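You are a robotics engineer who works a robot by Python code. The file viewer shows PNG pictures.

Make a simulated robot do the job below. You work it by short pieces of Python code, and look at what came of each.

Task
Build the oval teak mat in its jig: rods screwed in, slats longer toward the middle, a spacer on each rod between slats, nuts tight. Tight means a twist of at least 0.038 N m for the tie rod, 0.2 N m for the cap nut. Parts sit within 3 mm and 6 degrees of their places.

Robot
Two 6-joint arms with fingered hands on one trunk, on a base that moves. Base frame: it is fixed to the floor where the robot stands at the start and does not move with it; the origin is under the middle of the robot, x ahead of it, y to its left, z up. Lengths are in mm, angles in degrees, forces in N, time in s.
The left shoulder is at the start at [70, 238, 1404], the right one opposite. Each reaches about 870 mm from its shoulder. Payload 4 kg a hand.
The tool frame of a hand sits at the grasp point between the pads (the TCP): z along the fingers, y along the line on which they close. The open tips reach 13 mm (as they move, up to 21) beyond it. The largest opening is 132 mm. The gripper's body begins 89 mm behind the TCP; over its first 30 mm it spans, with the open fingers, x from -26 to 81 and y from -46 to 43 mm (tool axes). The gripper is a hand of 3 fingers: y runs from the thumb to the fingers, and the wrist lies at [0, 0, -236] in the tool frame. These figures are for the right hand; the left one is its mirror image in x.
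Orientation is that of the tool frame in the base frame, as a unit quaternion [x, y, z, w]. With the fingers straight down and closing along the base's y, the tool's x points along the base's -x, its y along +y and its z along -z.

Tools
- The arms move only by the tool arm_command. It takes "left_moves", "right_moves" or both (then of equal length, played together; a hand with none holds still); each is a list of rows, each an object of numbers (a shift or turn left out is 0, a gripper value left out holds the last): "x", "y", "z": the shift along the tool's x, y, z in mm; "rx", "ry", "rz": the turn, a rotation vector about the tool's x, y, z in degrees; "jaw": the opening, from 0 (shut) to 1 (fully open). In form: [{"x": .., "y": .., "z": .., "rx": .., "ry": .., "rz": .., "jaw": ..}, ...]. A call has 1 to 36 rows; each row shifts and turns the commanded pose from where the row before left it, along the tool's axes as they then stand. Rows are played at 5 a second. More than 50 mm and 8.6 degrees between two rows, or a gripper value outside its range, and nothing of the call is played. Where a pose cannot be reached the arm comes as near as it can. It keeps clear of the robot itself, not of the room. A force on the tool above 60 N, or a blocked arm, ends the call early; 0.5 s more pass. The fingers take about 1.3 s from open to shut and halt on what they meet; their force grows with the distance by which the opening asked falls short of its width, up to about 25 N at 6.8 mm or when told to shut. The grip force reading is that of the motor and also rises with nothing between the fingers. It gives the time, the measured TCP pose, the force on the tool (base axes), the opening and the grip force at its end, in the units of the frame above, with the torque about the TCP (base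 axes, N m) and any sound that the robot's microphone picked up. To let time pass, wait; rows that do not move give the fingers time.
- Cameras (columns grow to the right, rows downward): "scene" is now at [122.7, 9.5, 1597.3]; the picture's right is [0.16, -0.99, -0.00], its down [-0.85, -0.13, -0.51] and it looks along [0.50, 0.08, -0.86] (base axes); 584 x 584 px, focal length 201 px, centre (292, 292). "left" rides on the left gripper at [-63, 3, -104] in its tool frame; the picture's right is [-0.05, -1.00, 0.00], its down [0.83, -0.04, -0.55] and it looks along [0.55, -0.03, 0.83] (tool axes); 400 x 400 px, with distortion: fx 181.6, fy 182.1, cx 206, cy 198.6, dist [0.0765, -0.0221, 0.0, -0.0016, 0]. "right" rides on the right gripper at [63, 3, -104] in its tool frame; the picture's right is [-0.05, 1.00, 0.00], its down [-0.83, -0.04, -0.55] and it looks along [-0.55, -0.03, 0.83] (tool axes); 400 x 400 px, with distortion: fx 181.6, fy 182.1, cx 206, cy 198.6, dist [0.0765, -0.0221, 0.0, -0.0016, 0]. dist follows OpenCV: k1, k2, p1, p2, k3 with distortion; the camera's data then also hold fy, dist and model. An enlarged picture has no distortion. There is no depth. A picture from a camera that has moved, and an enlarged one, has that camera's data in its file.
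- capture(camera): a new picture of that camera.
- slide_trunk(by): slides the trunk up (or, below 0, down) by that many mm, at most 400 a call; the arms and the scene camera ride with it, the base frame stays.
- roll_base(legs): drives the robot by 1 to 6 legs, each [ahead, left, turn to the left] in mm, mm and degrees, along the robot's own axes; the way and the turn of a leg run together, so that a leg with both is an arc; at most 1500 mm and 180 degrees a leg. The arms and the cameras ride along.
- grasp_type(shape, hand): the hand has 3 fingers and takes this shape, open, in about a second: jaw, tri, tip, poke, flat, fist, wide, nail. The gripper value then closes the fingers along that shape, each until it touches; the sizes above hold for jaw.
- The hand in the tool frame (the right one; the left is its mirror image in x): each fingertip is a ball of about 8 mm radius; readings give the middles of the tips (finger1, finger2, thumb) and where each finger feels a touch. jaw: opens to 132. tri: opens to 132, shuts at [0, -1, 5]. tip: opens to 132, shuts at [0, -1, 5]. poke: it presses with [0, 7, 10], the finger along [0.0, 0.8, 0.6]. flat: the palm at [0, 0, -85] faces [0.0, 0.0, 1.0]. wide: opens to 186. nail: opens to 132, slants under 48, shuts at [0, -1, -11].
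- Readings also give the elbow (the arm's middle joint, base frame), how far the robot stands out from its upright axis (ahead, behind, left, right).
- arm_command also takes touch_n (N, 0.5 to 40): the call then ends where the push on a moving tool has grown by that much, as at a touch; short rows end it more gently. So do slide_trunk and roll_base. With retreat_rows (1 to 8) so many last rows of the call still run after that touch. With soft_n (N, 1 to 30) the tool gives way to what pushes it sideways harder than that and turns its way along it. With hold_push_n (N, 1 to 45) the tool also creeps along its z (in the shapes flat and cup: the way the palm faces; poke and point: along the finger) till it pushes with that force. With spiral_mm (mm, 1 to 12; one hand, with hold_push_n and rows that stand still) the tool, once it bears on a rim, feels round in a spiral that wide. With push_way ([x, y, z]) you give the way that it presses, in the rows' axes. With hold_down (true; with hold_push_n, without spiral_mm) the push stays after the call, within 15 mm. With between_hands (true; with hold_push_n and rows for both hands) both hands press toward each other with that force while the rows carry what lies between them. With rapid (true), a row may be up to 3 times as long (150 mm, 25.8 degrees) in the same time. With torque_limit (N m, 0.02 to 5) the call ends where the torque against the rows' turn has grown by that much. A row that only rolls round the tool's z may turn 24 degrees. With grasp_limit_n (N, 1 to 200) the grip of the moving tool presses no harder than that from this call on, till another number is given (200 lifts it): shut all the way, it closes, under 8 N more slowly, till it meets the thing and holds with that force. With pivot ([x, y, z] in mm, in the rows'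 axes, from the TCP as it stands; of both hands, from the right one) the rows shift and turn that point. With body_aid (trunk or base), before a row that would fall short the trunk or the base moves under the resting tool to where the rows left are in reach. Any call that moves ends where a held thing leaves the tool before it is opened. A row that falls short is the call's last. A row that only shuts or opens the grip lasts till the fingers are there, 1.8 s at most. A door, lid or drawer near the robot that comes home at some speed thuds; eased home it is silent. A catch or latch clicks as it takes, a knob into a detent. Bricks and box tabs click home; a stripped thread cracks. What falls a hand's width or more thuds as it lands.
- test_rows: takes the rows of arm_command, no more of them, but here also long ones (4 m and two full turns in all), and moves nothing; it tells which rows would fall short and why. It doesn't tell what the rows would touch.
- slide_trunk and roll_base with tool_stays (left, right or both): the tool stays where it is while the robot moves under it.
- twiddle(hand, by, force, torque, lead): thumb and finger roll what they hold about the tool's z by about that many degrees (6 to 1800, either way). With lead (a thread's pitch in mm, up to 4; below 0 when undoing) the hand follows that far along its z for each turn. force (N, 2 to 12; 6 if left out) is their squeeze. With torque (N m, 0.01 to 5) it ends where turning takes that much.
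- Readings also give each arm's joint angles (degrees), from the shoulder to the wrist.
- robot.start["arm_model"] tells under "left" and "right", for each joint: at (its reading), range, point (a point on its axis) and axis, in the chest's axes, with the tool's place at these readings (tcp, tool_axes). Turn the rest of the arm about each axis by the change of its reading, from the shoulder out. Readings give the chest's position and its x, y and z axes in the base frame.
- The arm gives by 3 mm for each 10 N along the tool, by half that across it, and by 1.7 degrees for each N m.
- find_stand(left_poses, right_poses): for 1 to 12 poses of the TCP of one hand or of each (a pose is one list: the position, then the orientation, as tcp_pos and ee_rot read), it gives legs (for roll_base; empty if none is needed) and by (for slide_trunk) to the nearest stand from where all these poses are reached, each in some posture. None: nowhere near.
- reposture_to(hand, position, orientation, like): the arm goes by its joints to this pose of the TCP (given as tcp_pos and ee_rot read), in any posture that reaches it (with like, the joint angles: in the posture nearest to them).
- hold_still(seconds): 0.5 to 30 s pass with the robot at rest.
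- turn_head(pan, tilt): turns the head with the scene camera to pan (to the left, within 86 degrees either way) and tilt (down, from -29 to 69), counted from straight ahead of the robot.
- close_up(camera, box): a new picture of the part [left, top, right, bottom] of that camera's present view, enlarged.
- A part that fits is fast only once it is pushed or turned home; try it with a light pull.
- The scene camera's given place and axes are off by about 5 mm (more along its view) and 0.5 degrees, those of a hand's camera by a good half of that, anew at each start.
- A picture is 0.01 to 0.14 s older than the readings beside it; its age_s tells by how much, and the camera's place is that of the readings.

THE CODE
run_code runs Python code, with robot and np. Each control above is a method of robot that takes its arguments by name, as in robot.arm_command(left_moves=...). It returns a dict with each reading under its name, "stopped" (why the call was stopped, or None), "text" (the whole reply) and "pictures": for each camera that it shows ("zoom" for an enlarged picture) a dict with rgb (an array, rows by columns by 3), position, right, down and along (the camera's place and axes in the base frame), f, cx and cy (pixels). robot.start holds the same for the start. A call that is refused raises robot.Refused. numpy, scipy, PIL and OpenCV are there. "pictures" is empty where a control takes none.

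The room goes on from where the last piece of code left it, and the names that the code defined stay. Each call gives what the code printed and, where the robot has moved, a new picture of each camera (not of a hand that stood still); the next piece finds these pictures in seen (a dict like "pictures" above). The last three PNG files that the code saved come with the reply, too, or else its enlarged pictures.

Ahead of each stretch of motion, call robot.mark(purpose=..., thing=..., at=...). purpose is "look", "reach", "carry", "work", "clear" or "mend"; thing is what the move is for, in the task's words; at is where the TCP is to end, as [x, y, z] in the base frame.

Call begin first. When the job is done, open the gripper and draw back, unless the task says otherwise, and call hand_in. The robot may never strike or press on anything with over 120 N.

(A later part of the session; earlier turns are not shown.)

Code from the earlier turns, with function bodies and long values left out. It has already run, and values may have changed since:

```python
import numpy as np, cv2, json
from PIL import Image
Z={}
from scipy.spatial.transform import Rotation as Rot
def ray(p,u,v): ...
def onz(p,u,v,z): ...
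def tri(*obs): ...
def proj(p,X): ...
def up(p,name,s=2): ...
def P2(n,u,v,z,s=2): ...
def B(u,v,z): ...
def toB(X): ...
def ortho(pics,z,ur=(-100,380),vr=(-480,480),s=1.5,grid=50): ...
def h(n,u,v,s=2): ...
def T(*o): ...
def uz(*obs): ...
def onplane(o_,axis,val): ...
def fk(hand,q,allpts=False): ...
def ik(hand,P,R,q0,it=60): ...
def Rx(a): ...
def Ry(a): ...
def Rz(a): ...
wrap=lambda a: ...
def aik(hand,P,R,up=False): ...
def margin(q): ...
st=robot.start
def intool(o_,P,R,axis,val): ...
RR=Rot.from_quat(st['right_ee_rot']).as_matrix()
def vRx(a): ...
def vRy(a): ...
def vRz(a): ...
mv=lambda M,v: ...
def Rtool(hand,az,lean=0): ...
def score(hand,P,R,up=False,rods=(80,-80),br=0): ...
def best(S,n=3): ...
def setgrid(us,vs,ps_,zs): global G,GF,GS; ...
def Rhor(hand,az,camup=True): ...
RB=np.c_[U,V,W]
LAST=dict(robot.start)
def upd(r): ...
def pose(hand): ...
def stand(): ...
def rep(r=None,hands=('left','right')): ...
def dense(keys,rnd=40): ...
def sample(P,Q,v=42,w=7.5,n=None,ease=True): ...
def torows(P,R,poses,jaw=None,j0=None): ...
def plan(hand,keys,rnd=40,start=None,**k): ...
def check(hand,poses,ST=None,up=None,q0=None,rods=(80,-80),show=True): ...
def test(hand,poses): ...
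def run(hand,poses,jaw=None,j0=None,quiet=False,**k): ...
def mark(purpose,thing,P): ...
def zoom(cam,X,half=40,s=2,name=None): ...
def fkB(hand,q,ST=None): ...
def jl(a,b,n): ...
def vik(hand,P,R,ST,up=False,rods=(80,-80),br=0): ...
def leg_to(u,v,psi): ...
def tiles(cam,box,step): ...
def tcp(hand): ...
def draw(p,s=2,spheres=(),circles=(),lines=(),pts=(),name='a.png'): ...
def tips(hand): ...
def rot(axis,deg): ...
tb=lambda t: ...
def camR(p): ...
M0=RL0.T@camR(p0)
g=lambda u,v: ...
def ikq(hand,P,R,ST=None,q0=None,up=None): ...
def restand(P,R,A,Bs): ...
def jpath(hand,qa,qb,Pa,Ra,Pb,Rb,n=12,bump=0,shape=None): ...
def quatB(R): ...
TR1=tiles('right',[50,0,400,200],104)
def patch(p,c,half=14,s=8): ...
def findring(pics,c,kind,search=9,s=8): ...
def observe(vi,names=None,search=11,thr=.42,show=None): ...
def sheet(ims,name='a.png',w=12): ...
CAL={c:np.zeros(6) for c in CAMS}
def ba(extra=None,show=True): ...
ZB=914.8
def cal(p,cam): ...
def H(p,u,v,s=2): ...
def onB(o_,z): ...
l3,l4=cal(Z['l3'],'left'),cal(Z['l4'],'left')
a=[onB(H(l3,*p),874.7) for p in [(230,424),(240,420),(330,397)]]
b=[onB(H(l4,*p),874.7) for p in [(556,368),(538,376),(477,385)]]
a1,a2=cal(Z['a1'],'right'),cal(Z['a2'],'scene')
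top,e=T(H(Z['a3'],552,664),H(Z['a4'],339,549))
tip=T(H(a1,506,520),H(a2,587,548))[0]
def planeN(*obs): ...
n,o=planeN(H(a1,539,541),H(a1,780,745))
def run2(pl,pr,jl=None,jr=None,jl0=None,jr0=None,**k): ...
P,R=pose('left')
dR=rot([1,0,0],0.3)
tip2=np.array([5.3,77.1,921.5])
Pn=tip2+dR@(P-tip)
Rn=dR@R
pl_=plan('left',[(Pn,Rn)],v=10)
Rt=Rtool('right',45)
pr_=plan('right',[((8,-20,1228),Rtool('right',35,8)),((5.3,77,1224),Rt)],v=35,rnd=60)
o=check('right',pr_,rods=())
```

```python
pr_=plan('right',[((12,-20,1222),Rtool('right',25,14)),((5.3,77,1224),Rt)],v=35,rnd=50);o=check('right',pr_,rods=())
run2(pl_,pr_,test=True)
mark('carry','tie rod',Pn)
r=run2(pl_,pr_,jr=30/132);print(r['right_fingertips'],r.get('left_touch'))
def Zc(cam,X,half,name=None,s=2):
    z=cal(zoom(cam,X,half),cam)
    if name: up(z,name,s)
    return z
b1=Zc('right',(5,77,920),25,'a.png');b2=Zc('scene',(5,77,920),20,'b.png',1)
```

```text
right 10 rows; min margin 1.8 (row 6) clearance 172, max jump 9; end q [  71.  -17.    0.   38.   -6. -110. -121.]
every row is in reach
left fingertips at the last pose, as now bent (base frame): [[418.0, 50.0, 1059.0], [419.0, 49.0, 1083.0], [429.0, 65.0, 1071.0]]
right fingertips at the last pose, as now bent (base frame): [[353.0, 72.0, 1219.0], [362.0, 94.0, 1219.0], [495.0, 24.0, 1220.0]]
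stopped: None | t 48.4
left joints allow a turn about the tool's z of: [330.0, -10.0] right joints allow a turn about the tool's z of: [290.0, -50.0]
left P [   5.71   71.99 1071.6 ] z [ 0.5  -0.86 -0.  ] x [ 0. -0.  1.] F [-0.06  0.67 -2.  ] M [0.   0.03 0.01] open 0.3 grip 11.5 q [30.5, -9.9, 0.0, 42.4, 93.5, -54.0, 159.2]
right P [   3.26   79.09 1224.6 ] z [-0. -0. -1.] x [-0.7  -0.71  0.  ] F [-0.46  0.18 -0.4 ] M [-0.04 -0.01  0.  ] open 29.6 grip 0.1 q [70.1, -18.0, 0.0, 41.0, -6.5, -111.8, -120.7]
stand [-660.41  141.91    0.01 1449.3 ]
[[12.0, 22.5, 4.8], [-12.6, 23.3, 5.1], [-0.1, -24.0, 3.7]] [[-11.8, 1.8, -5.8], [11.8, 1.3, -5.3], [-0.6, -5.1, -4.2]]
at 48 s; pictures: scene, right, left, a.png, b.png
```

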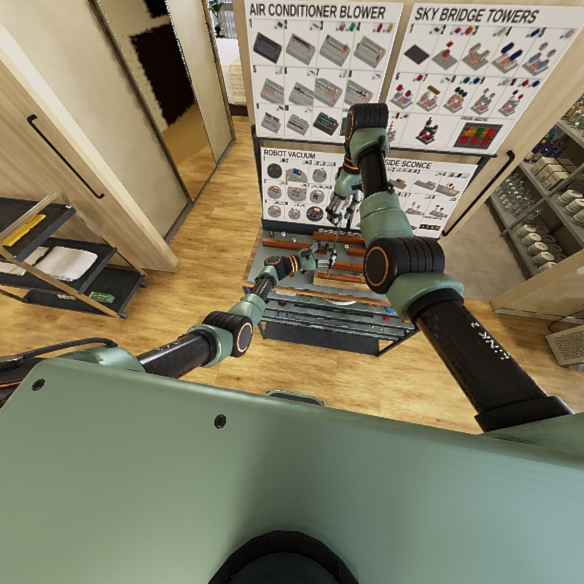

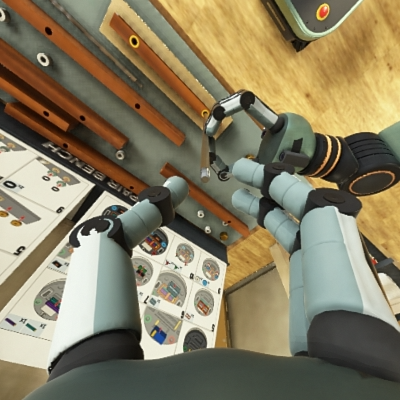

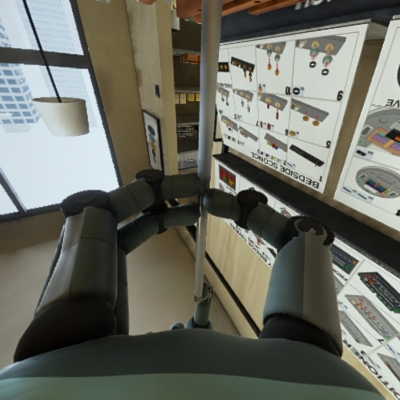

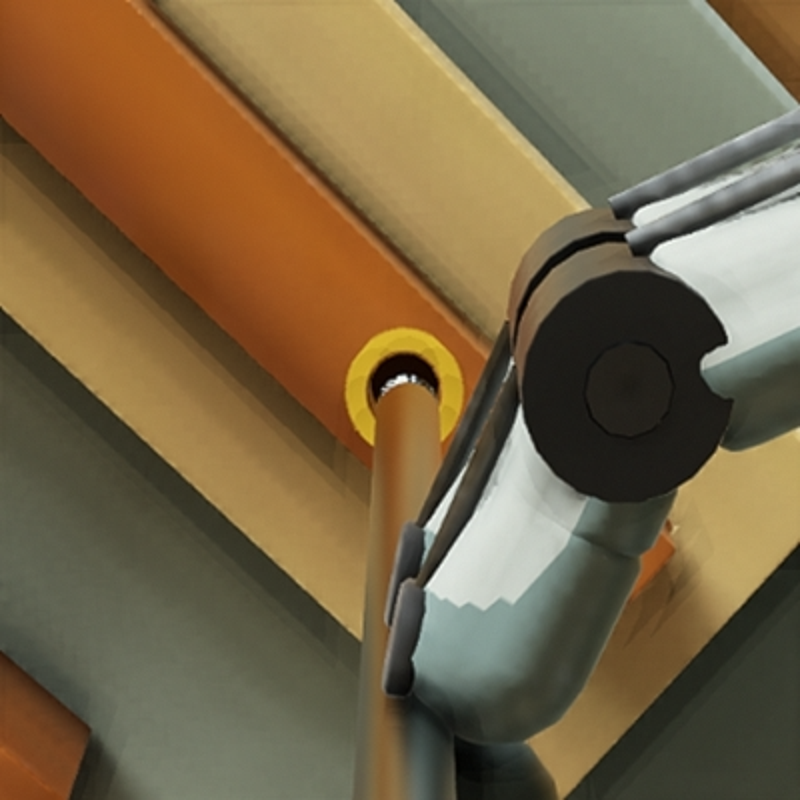

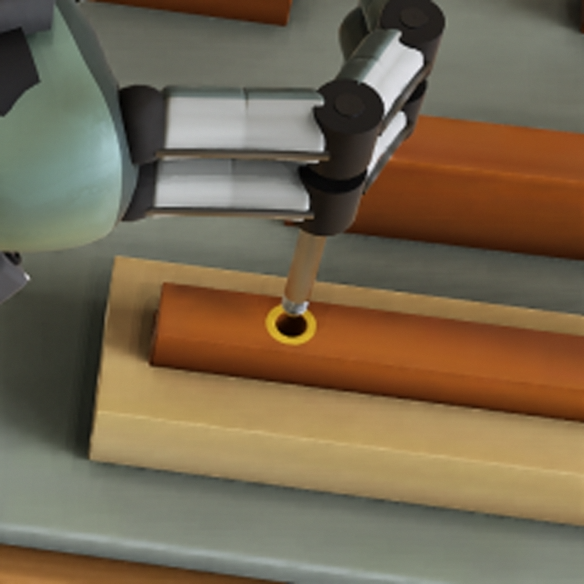

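```python
P,R=pose('left')
mark('carry','tie rod',P-[0,0,8])
pl_=[(P-[0,0,1.5*(i+1)],R) for i in range(9)]
r=robot.arm_command(left_moves=torows(P,R,pl_),right_moves=[{'jaw':14/132}]+[{}]*8,touch_n=2);rep(r);print(r['right_fingertips'],r.get('left_touch'))
b1=Zc('right',(5,77,920),25,'a.png');b2=Zc('scene',(5,77,920),20,'b.png',1);b3=Zc('right',(5,77,1210),50,'c.png')
```

```text
stopped: stopped in row 9 (left hand): the force on the tool changed by as much as was asked; the commanded pose now lies on the row's line, as far along as the tool got | t 51.0
left joints allow a turn about the tool's z of: [320.0, -10.0] right joints allow a turn about the tool's z of: [290.0, -50.0] stopped in row 9 (left hand): the force on the tool changed by as much as was asked; the commanded pose now lies on the row's line, as far along as the tool got
left P [   7.17   72.16 1059.7 ] z [ 0.5  -0.87 -0.  ] x [ 0. -0.  1.] F [-0.45  0.5   0.5 ] M [-0.01 -0.03 -0.01] open 0.3 grip 12.3 q [32.0, -9.7, 0.0, 37.6, 96.2, -54.3, 155.3]
right P [   3.5    79.43 1224.6 ] z [-0. -0. -1.] x [-0.7  -0.71  0.  ] F [-0.09  0.04 -0.1 ] M [-0.02 -0.01  0.02] open 12.7 grip 0.0 q [70.2, -18.0, 0.0, 40.8, -6.5, -111.7, -120.6]
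stand [-660.41  141.91    0.01 1449.3 ]
[[12.2, 15.3, 5.1], [-11.7, 15.6, 6.8], [0.4, -15.4, 3.5]] [[-11.3, 2.8, -4.7], [11.0, 2.4, -5.0], [0.4, -5.0, -4.9]]
at 51 s; pictures: scene, right, left, a.png, b.png, c.png
```

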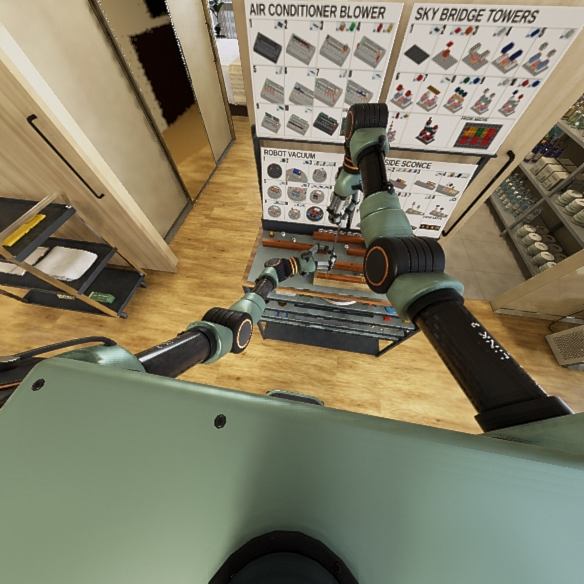

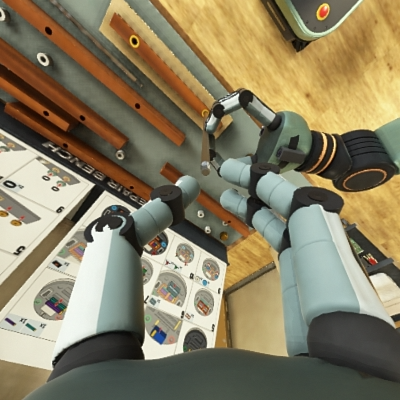

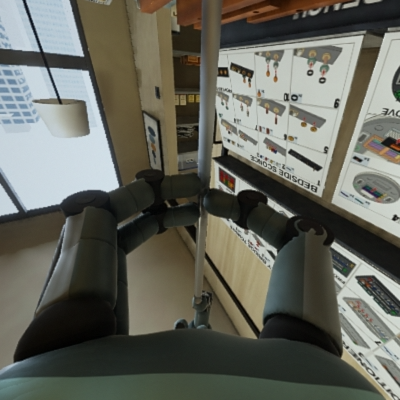

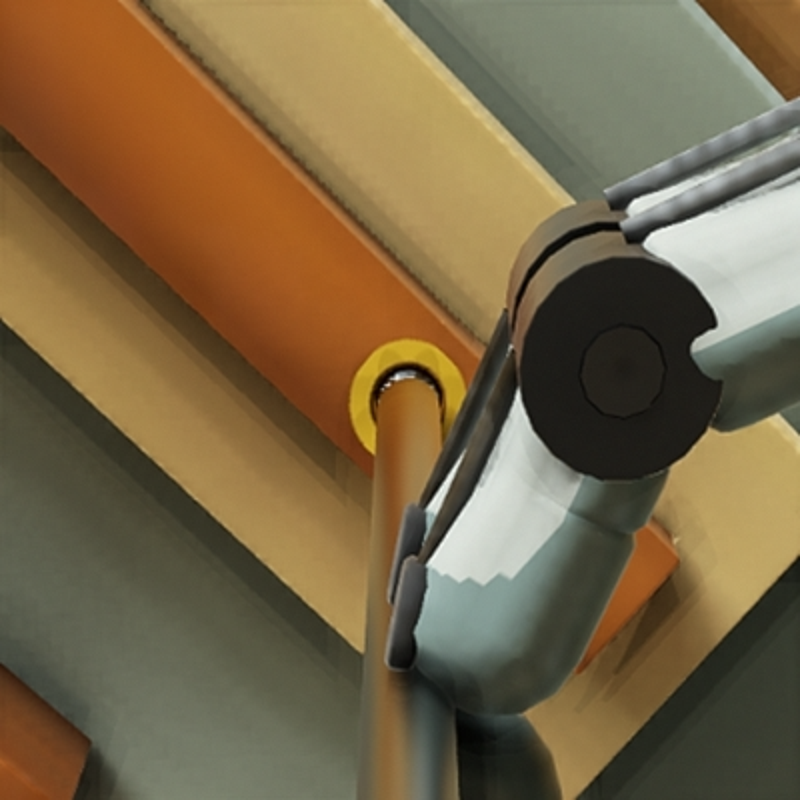

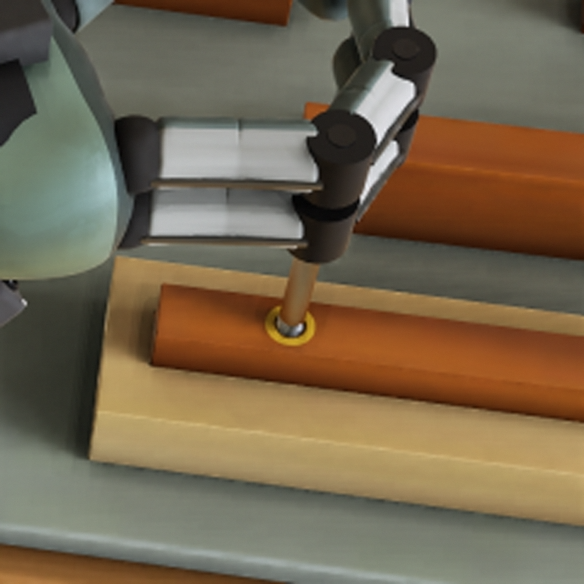

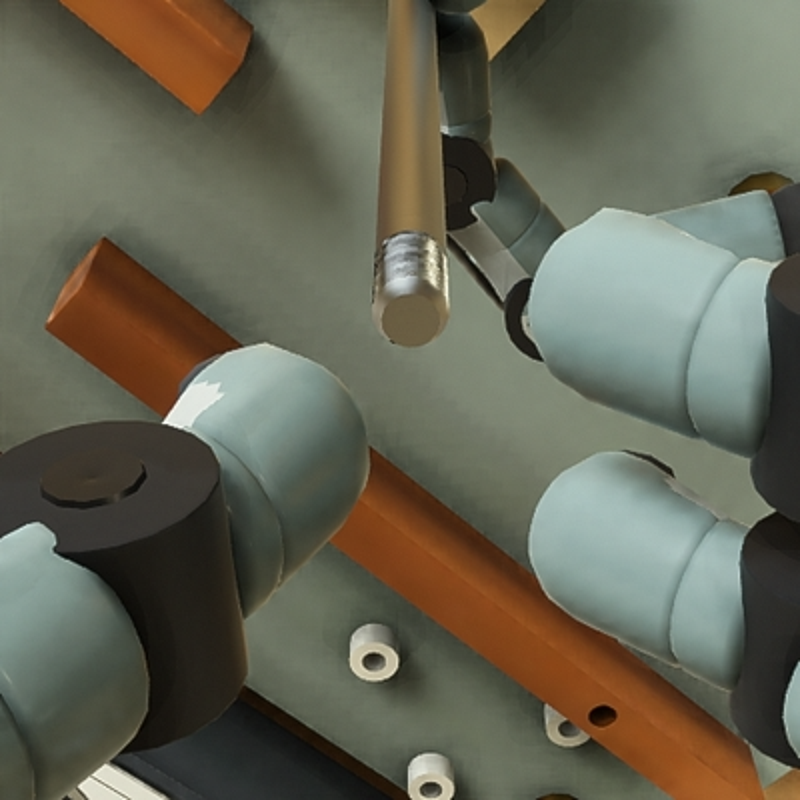

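```python
print(toB(Z['f5']['position']),toB(Z['f6']['position']), toB(onz(*h('f5',570,297),911)),toB(onz(*h('f6',582,303),911)))
print(toB(b1['raw']['position']))
MR=Rot.from_matrix(RR.T@camR(st['pictures']['right'])).as_matrix();ML=Rot.from_matrix(M0).as_matrix();print(MR.round(4))
for p,tp in ((st['pictures']['right'],[-161.4,-267.27,1204.7]),(TR1[0],[11.11,-200.72,1215.5]),(b1['raw'],[3.5,79.43,1224.6])):
    Rt=camR(p)@MR.T;print('cam in tool',Rt.T@(p['position']-B(*tp)))
b4=Zc('scene',(5,77,1200),20,'a.png',2);b5=Zc('left',(5,77,1195),33,'b.png',2)
draw(Zc('right',(5,77,1215),60),2,spheres=list(zip(tips('right'),(8,8,9.4))),name='c.png');
```

```text
[111.64  30.93 990.9 ] [112.07  29.04 991.8 ] [ 99.93  79.97 911.  ] [ 99.54  78.93 911.  ]
[ -42.8    35.53 1327.4 ]
[[-0.05 -0.83 -0.55]
 [ 1.   -0.04 -0.03]
 [ 0.   -0.56  0.83]]
cam in tool [  61.11    3.4  -103.68]
cam in tool [  63.11    4.73 -101.56]
cam in tool [  64.04    2.26 -102.63]
at 51 s; pictures: a.png, b.png, c.png
```

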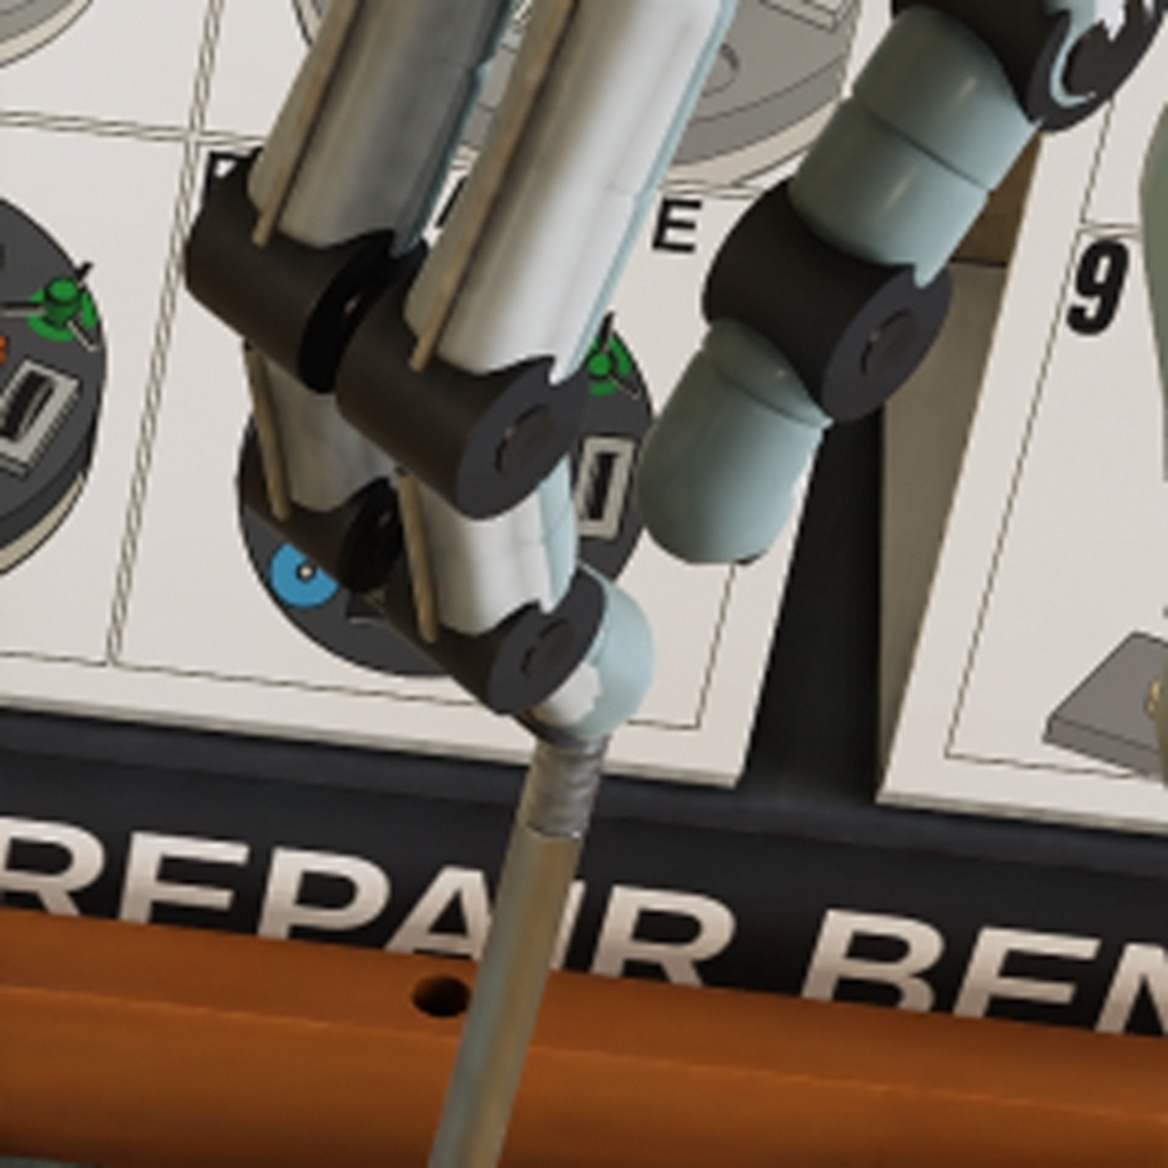

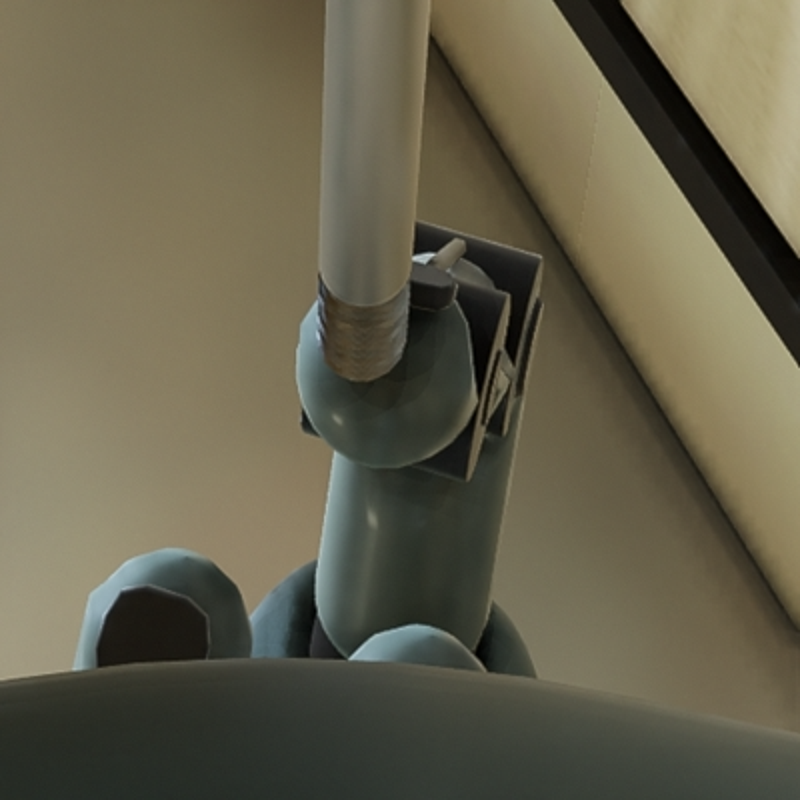

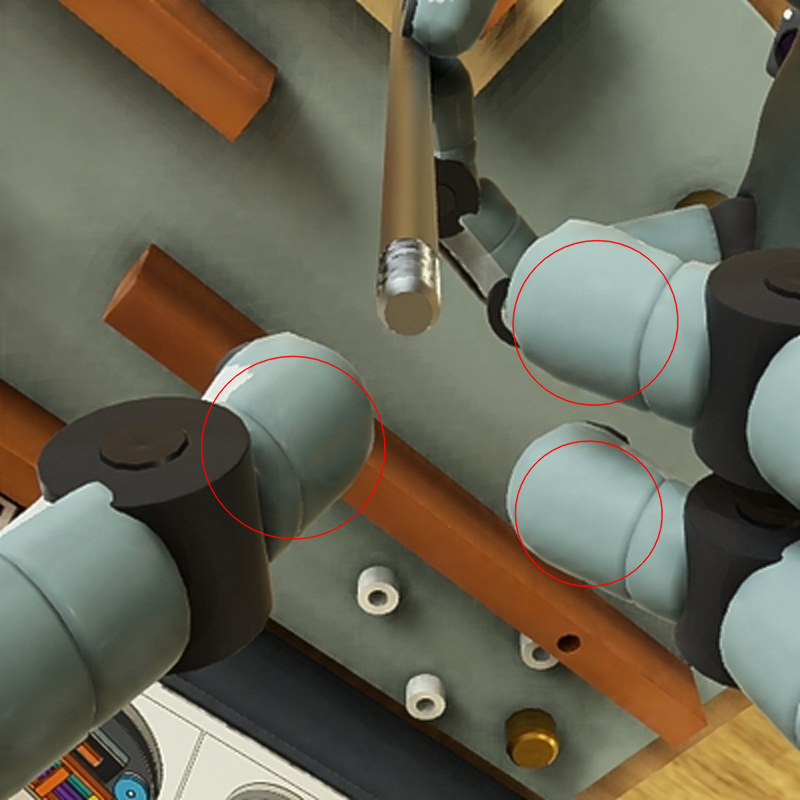

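```python
MOUNT={'right':(np.array([62.75,3.5,-102.6]),MR),'left':(np.array([-63.3,3.4,-105.4]),ML)}
def incam(p,cam):
    """the picture with its camera given in the tool frame"""
    q=dict(p);o,R=MOUNT[cam];c=CAL[cam];q['position']=o+R@c[:3];R=R@Rot.from_rotvec(np.radians(c[3:])).as_matrix();q['right'],q['down'],q['along']=R.T;return q
def toolpose(p,cam):
    """tool pose (bench frame) as implied by a picture's own camera data"""
    p=p.get('raw',p);o,R=MOUNT[cam];Rt=Rot.from_matrix(camR(p)@R.T).as_matrix();return toB(np.array(p['position'])-Rt@o),RB.T@Rt
def tplane(o_,axis,val):
    o,d=ray(*o_);return o+d*(val-o[axis])/d[axis]
J,e=T(H(b4,554,826),H(b5,364.5,274),H(b3,410.5,262));print('junction',J,e)
print('top on axis',onB(H(b3,412,321),J[2]+14.5))
Pc,Rc=toolpose(b3,'right');print(Pc,pose('right')[0])
q3=incam(b3,'right')
for dz in (-1,0,1): print(tplane(H(q3,410.5,262),2,1224.6-J[2]+dz),tplane(H(q3,412,321),2,1224.6-J[2]-14.5+dz),'dia',np.linalg.norm(tplane(H(q3,375,262),2,1224.6-J[2]+dz)-tplane(H(q3,446,262),2,1224.6-J[2]+dz)))
print('insert',onB(H(b1,409,399),ZB),'in tool',tplane(H(incam(b1,'right'),409,399),2,1224.6-ZB))
```

```text
junction [   4.95   76.61 1176.45] [0.7, 0.6, 0.5]
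top on axis [   5.44   76.57 1190.95]
[   3.47   77.64 1224.62] [   3.5    79.43 1224.6 ]
[ 0.01 -2.47 47.15] [-0.25 -2.26 32.65] dia 7.8294262275599475
[-0.42 -2.49 48.15] [-0.72 -2.28 33.65] dia 7.881361884041098
[-0.85 -2.52 49.15] [-1.2  -2.31 34.65] dia 7.933297540522248
insert [  3.93  75.33 914.8 ] in tool [  0.49  -3.19 309.8 ]
at 51 s; pictures: none, as the robot has not moved
```

```python
P,R=pose('right');piv=np.array([6.33,.3,0]);rodT=np.array([-.6,-2.4,0]);X0=P+R@rodT
ps=[]
for f,a,dz in ((.4,-5,4),(.85,-13,12),(1,-21,22),(1,-29,33),(1,-37,43),(1,-42,48),(1,-44,50)):
    Rk=R@Rz(a);ps.append((X0+R[:,2]*dz-Rk@(rodT+(piv-rodT)*f),Rk))
check('right',ps,rods=());test('right',ps)
mark('reach','tie rod',ps[-1][0])
r=run('right',ps,jaw=18/132);print(r['right_fingertips'],r.get('right_touch'),r.get('left_touch'))
def Zt(cam,Xt,half,name=None,s=2,**k):
    """enlarged hand picture round a tool-frame point, with the camera in the tool frame"""
    p=incam(robot.capture(camera=cam)['pictures'][cam],cam);c=np.clip(np.round(proj(p,Xt)),half,400-half).astype(int)
    z=robot.close_up(camera=cam,box=[int(c[0]-half),int(c[1]-half),int(c[0]+half),int(c[1]+half)])['pictures']['zoom'];q=incam(z,cam);q['raw']=z
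    if name: draw(q,s,name=name,**k)
    return q
def balls(hand): return list(zip(np.array(LAST[hand+'_fingertips'],float),(8,8,9.4)))
q=Zt('right',(4,0,0),45,'a.png',spheres=balls('right'),lines=[((6.33,.3,-17),(6.33,.3,100))],circles=[((6.33,.3,-17),(0,0,1),3)])
```

```text
right 7 rows; min margin 4.3 (row 2) clearance 179, max jump 8; end q [  68.  -18.    0.   34.   -7. -104. -164.]
every row is in reach
right fingertips at the last pose, as now bent (base frame): [[416.0, 44.0, 1169.0], [408.0, 66.0, 1168.0], [441.0, 66.0, 1170.0]]
stopped: None | t 52.6
right joints allow a turn about the tool's z of: [330.0, 0.0]
right P [   6.73   83.2  1173.  ] z [ 0. -0. -1.] x [-0.02 -1.    0.  ] F [-0.24 -0.33  0.6 ] M [ 0.02 -0.02  0.02] open 16.2 grip 0.1 q [66.9, -18.3, 0.0, 37.5, -7.6, -105.1, -164.4]
stand [-660.41  141.91    0.01 1449.3 ]
[[11.6, 17.1, 5.1], [-12.0, 17.1, 5.5], [0.5, -18.4, 4.7]] None [[-11.9, 1.6, -5.2], [11.2, 1.9, -4.9], [-1.3, -4.7, -4.1]]
at 53 s; pictures: scene, right, left, a.png
```

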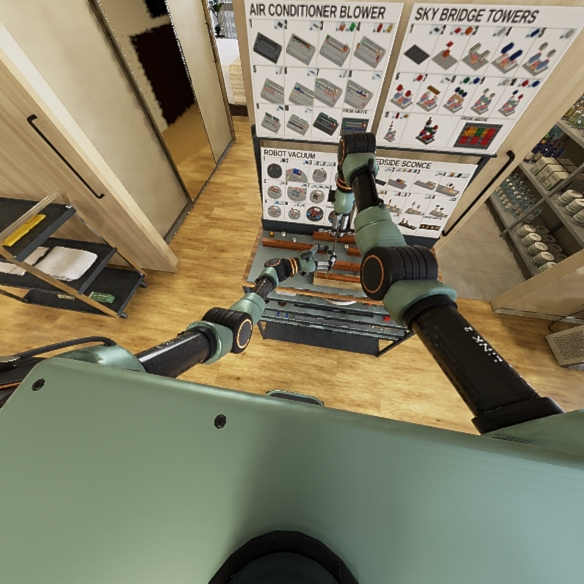

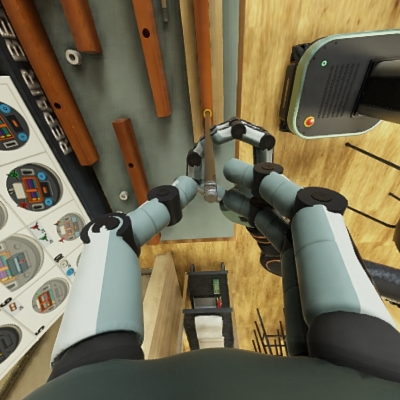

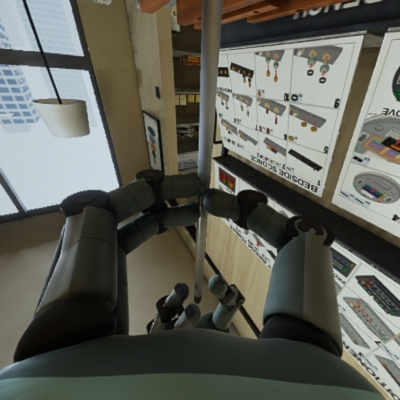

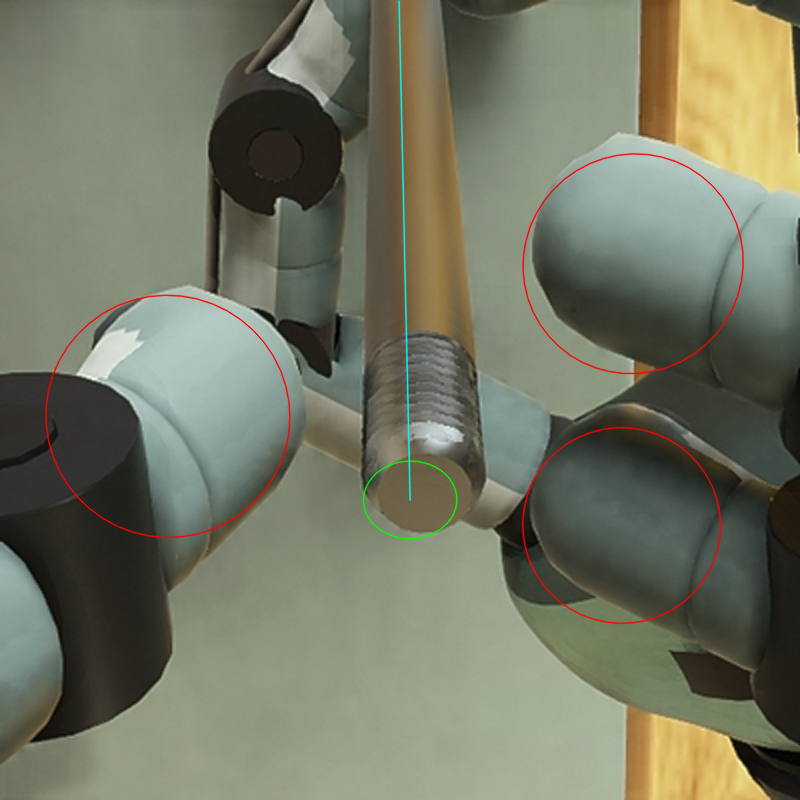

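```python
mark('work','tie rod',pose('right')[0])
r=robot.arm_command(right_moves=[{'jaw':0}],grasp_limit_n=12);rep(r);print(r['right_fingertips'],r.get('right_touch'),r.get('left_touch'))
q=Zt('right',(4,0,0),45,'a.png',spheres=balls('right'),lines=[((6.33,.3,-17),(6.33,.3,100))],circles=[((6.33,.3,-17),(0,0,1),3)])
```

```text
stopped: None | t 53.7
right joints allow a turn about the tool's z of: [330.0, 0.0]
left P [   7.06   71.88 1059.7 ] z [ 0.5  -0.86 -0.  ] x [ 0. -0.  1.] F [-0.5   0.63 -0.6 ] M [ 0.02 -0.02  0.03] open 0.3 grip 12.4 q [32.0, -9.7, 0.0, 37.6, 96.2, -54.3, 155.2]
right P [   6.73   83.2  1173.  ] z [ 0. -0. -1.] x [-0.01 -1.    0.  ] F [1.35 0.97 0.1 ] M [ 0.02 -0.02 -0.03] open 0.0 grip 11.7 q [67.0, -18.3, 0.0, 37.5, -7.6, -105.1, -164.2]
stand [-660.41  141.91    0.01 1449.3 ]
[[12.1, 8.4, 6.1], [-11.6, 2.5, 3.9], [0.0, -8.4, 4.3]] [[8.6, 4.0, 6.0], None, [4.1, -3.6, 4.1]] [[-10.9, 2.1, -5.3], [11.7, 1.5, -5.8], [-1.3, -4.9, -4.6]]
at 54 s; pictures: scene, right, a.png
```

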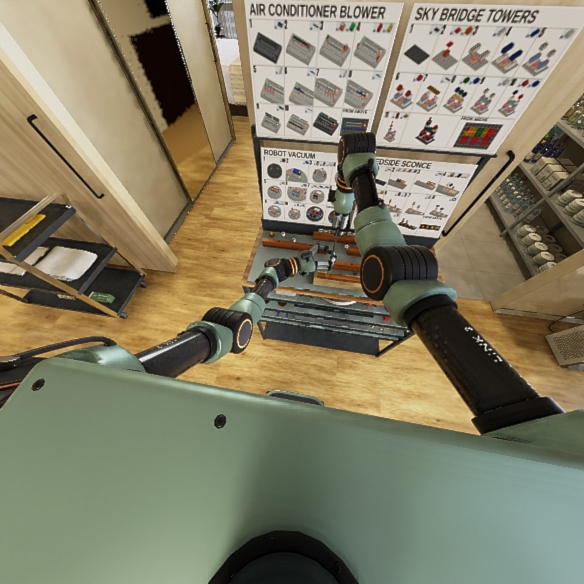

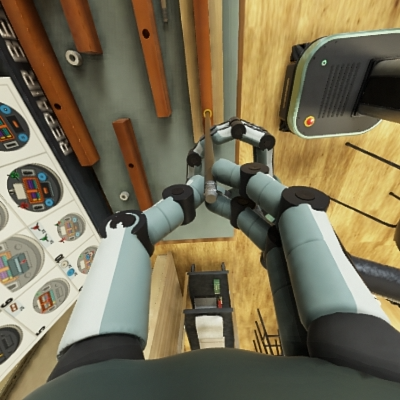

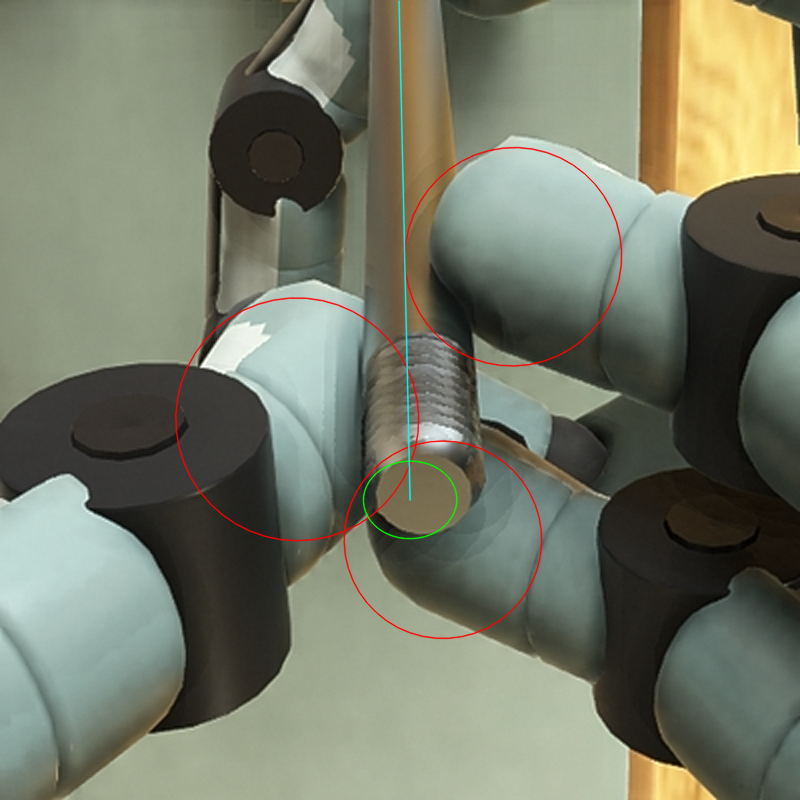

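```python
mark('work','tie rod',pose('right')[0])
r=robot.arm_command(left_moves=[{'jaw':20/132}]);upd(r);print(r.get('right_touch'),r.get('left_touch'),r['right_force'])
z0=pose('right')[0][2]
rows=[{'rz':12}]+[{'rz':23}]*13+[{'rz':12}]
r=robot.arm_command(right_moves=rows,pivot=[6.35,.2,0],hold_push_n=2,torque_limit=0.08);rep(r,('right',));print(r['right_fingertips'],r.get('right_touch'),r.get('left_touch'),z0)
q=Zt('right',(4,0,0),45,'a.png',spheres=balls('right'),lines=[((6.33,.3,-17),(6.33,.3,100))],circles=[((6.33,.3,-17),(0,0,1),3)])
b2=Zc('scene',(5,77,920),20,'b.png',1)
```

```text
[[9.2, 3.4, 5.7], None, [4.4, -3.8, 4.0]] None [-0.4, 0.7, 0.1]
Traceback (most recent call last):
  File "code58", line 6, in <module>
    r=robot.arm_command(right_moves=rows,pivot=[6.35,.2,0],hold_push_n=2,torque_limit=0.08);rep(r,('right',));print(r['right_fingertips'],r.get('right_touch'),r.get('left_touch'),z0)
Refused: row 2 steps farther than a row can; nothing moved
at 55 s; pictures: scene, left
```

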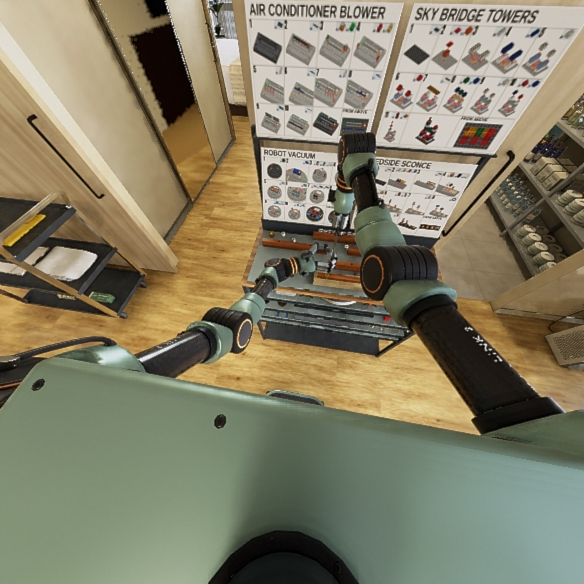

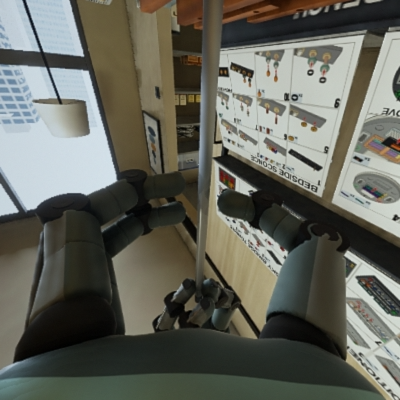

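```python
def turn(hand,total,pivot,steps=(17.5,15,12),**k):
    for s in steps:
        n=int(np.ceil(abs(total)/s))+1;w=np.ones(n);w[0]=w[-1]=.5;w=w/w.sum()*total
        try: return robot.arm_command(**{hand+'_moves':[{'rz':float(a)} for a in w]},pivot=list(pivot),**k)
        except robot.Refused as e: print('refused',s,e)
r=turn('right',322,[6.35,.2,0],hold_push_n=2,torque_limit=0.08);rep(r,('right',));print(r['right_fingertips'],r.get('right_touch'),r.get('left_touch'),z0)
q=Zt('right',(4,0,0),45,'a.png',spheres=balls('right'),lines=[((6.33,.3,-17),(6.33,.3,100))],circles=[((6.33,.3,-17),(0,0,1),3)])
b2=Zc('scene',(5,77,920),20,'b.png',1)
```

```text
stopped: None | t 59.6
right joints allow a turn about the tool's z of: [10.0, -330.0]
right P [   1.94   81.99 1172.  ] z [-0. -0. -1.] x [ 0.6 -0.8 -0. ] F [-0.04 -0.63  1.8 ] M [-0.03 -0.03 -0.02] open 0.0 grip 8.0 q [65.7, -18.2, 0.0, 39.3, -7.7, -106.0, 157.6]
stand [-660.41  141.91    0.01 1449.7 ]
[[12.0, 8.1, 6.3], [-12.6, 1.0, 3.0], [0.6, -7.3, 3.7]] [[9.5, 3.4, 5.6], None, [3.4, -3.1, 4.0]] None 1173.1
at 60 s; pictures: scene, right, left, a.png, b.png
```

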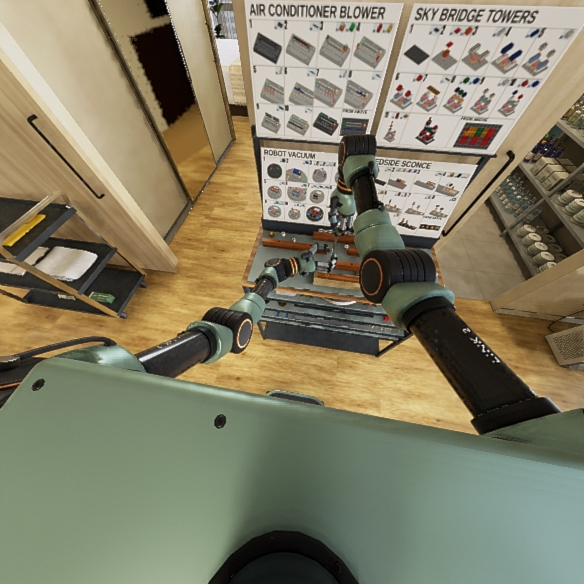

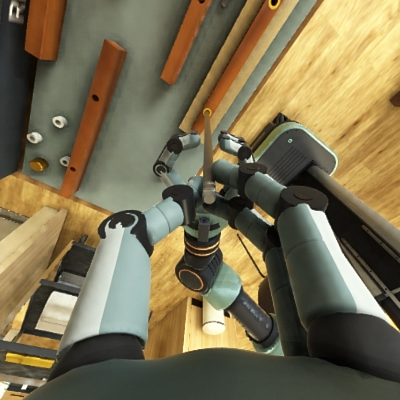

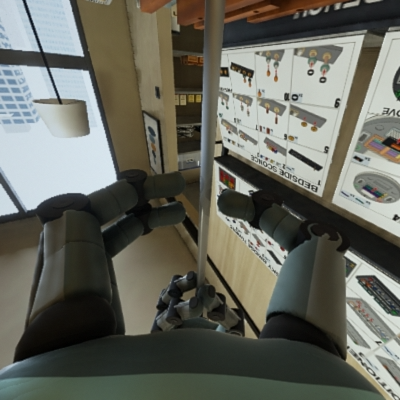

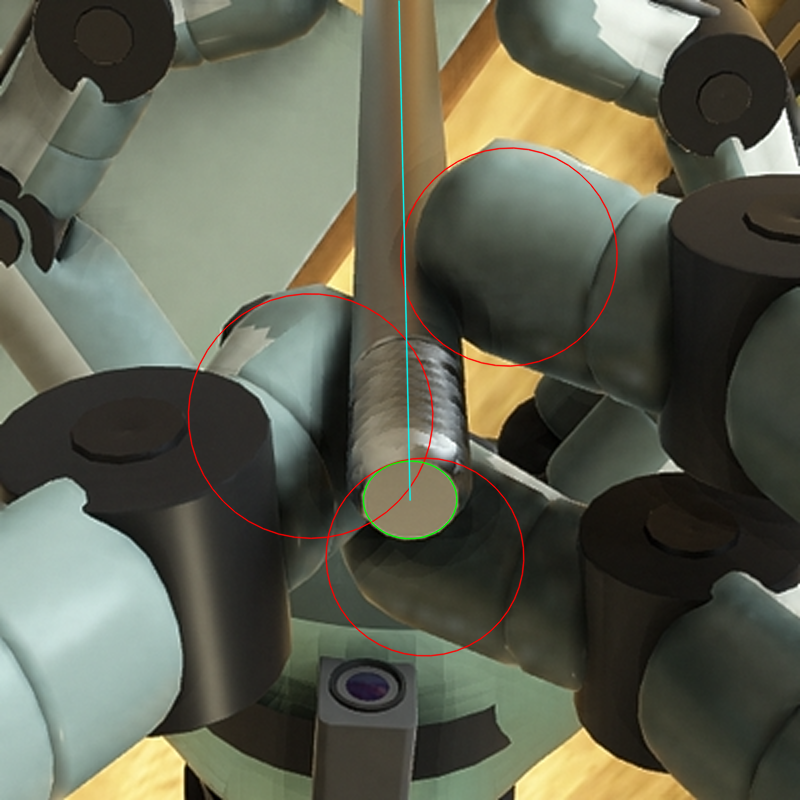

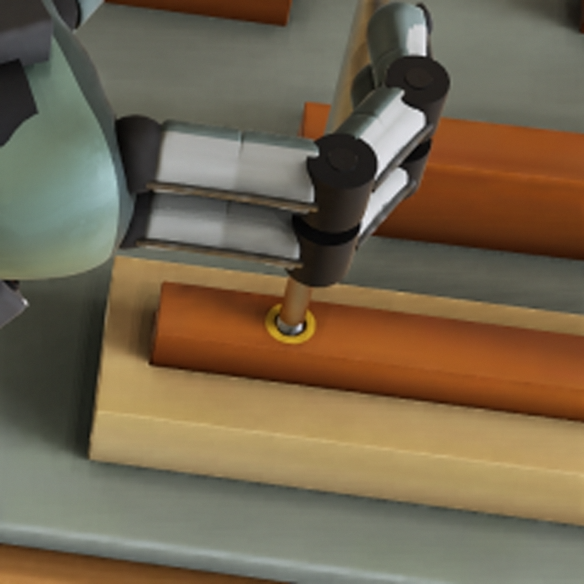

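```python
c0=Zc('scene',(5,77,920),10)
r=robot.arm_command(right_moves=[{'z':-.6}]*4+[{},{},{}]);rep(r,('right',));print(r['right_fingertips'],r.get('right_touch'));print([l for l in r['text'].split('\n') if 'mean' in l])
c1=Zc('scene',(5,77,920),10)
Image.fromarray(np.hstack([c0['rgb'],c1['rgb']])).save('a.png')
q=Zt('right',(4,0,0),45,'b.png',spheres=balls('right'),lines=[((6.33,.3,-17),(6.33,.3,100))],circles=[((6.33,.3,-17),(0,0,1),3)])
```

```text
stopped: None | t 62.0
right joints allow a turn about the tool's z of: [10.0, -330.0]
right P [   3.46   82.03 1173.9 ] z [-0.  0. -1.] x [ 0.6 -0.8 -0. ] F [-0.76  0.52  0.3 ] M [ 0.01 -0.02 -0.01] open 0.0 grip 5.0 q [66.2, -18.2, 0.0, 39.1, -7.4, -106.2, 157.4]
stand [-660.41  141.91    0.01 1448.9 ]
[[12.0, 8.1, 6.3], [-12.5, 2.2, 3.8], [-0.1, -9.8, 4.0]] [[9.6, 3.0, 5.4], None, [3.9, -4.1, 4.0]]
['left_mean force: [0.07, -0.1, 0.28]', 'right_mean force: [0.16, -0.37, 0.25]']
at 62 s; pictures: scene, left, a.png, b.png
```

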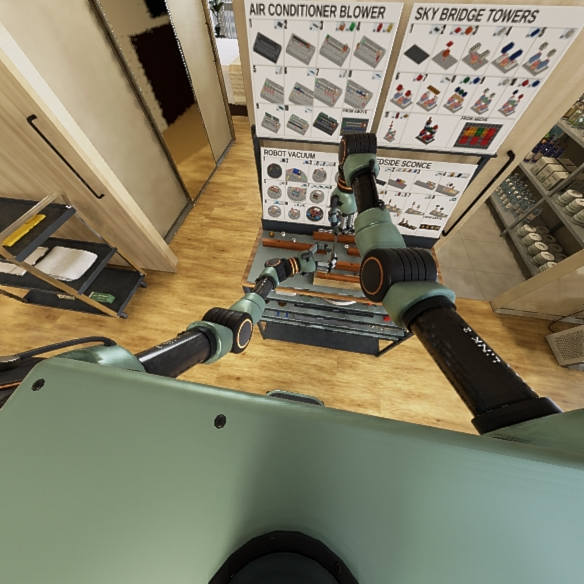

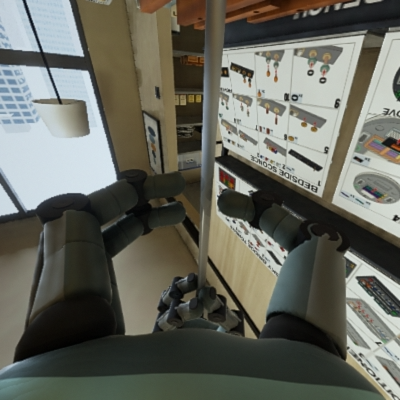

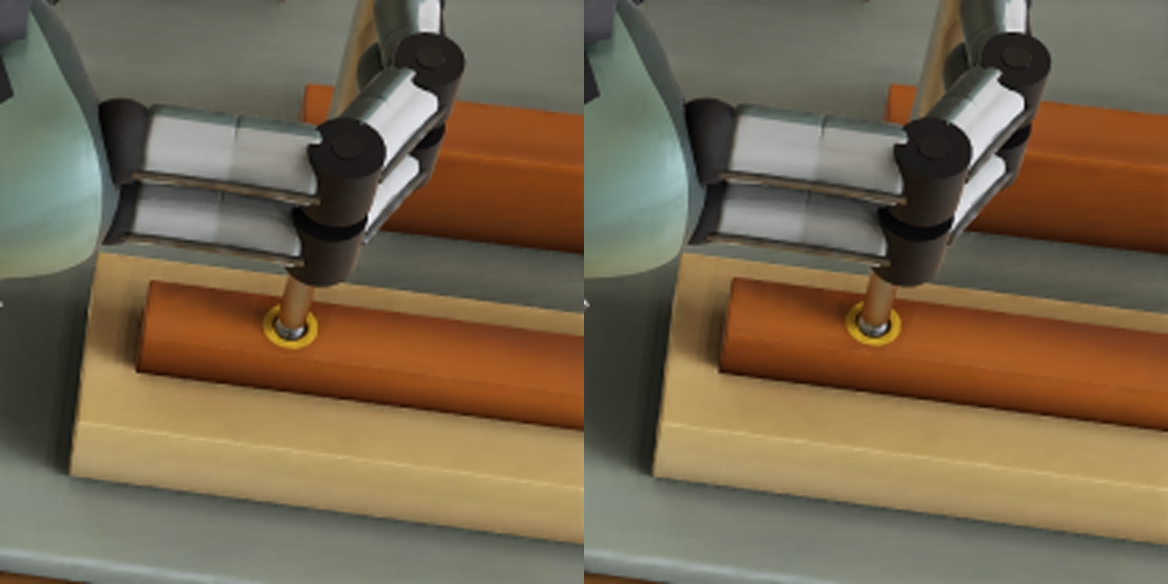

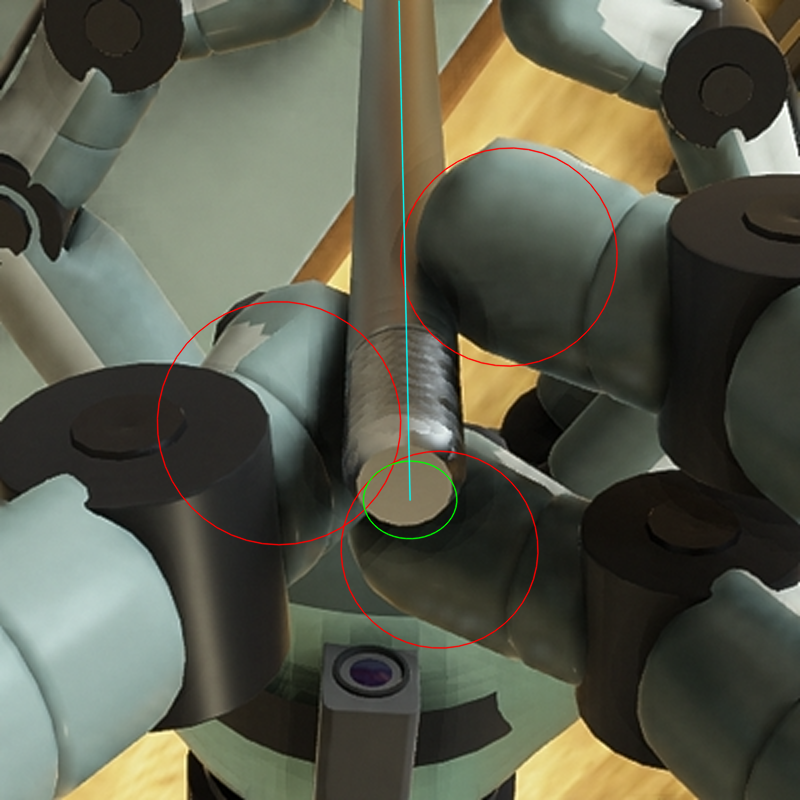

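```python
def mf(r): return [l for l in r['text'].split('\n') if 'mean' in l]
r=robot.arm_command(right_moves=[{'jaw':0},{},{'z':-1},{'z':-1},{'z':-1},{},{},{}],grasp_limit_n=20);rep(r,('right',));print(r['right_fingertips'],r.get('right_touch'),mf(r))
c2=Zc('scene',(5,77,920),10)
Image.fromarray(np.hstack([c1['rgb'],c2['rgb']])).save('a.png')
q=Zt('right',(4,0,0),45,'b.png',spheres=balls('right'),lines=[((6.33,.3,-17),(6.33,.3,100))],circles=[((6.33,.3,-17),(0,0,1),3)])
```

```text
stopped: None | t 64.0
right joints allow a turn about the tool's z of: [10.0, -330.0]
right P [   2.61   82.05 1177.3 ] z [-0.01 -0.   -1.  ] x [ 0.6 -0.8 -0. ] F [-0.35 -0.07 -2.1 ] M [ 0.01  0.04 -0.01] open 0.0 grip 20.1 q [65.9, -18.2, 0.0, 40.0, -7.6, -106.9, 157.3]
stand [-660.41  141.91    0.01 1448.9 ]
[[12.0, 8.1, 6.3], [-11.7, -1.7, 2.9], [0.6, -6.9, 2.3]] [[10.1, 3.1, 5.8], None, [1.1, -3.1, 3.5]] ['left_mean force: [-0.12, 0.01, 0.02]', 'right_mean force: [0.13, -0.3, -2.86]']
at 64 s; pictures: scene, a.png, b.png
```

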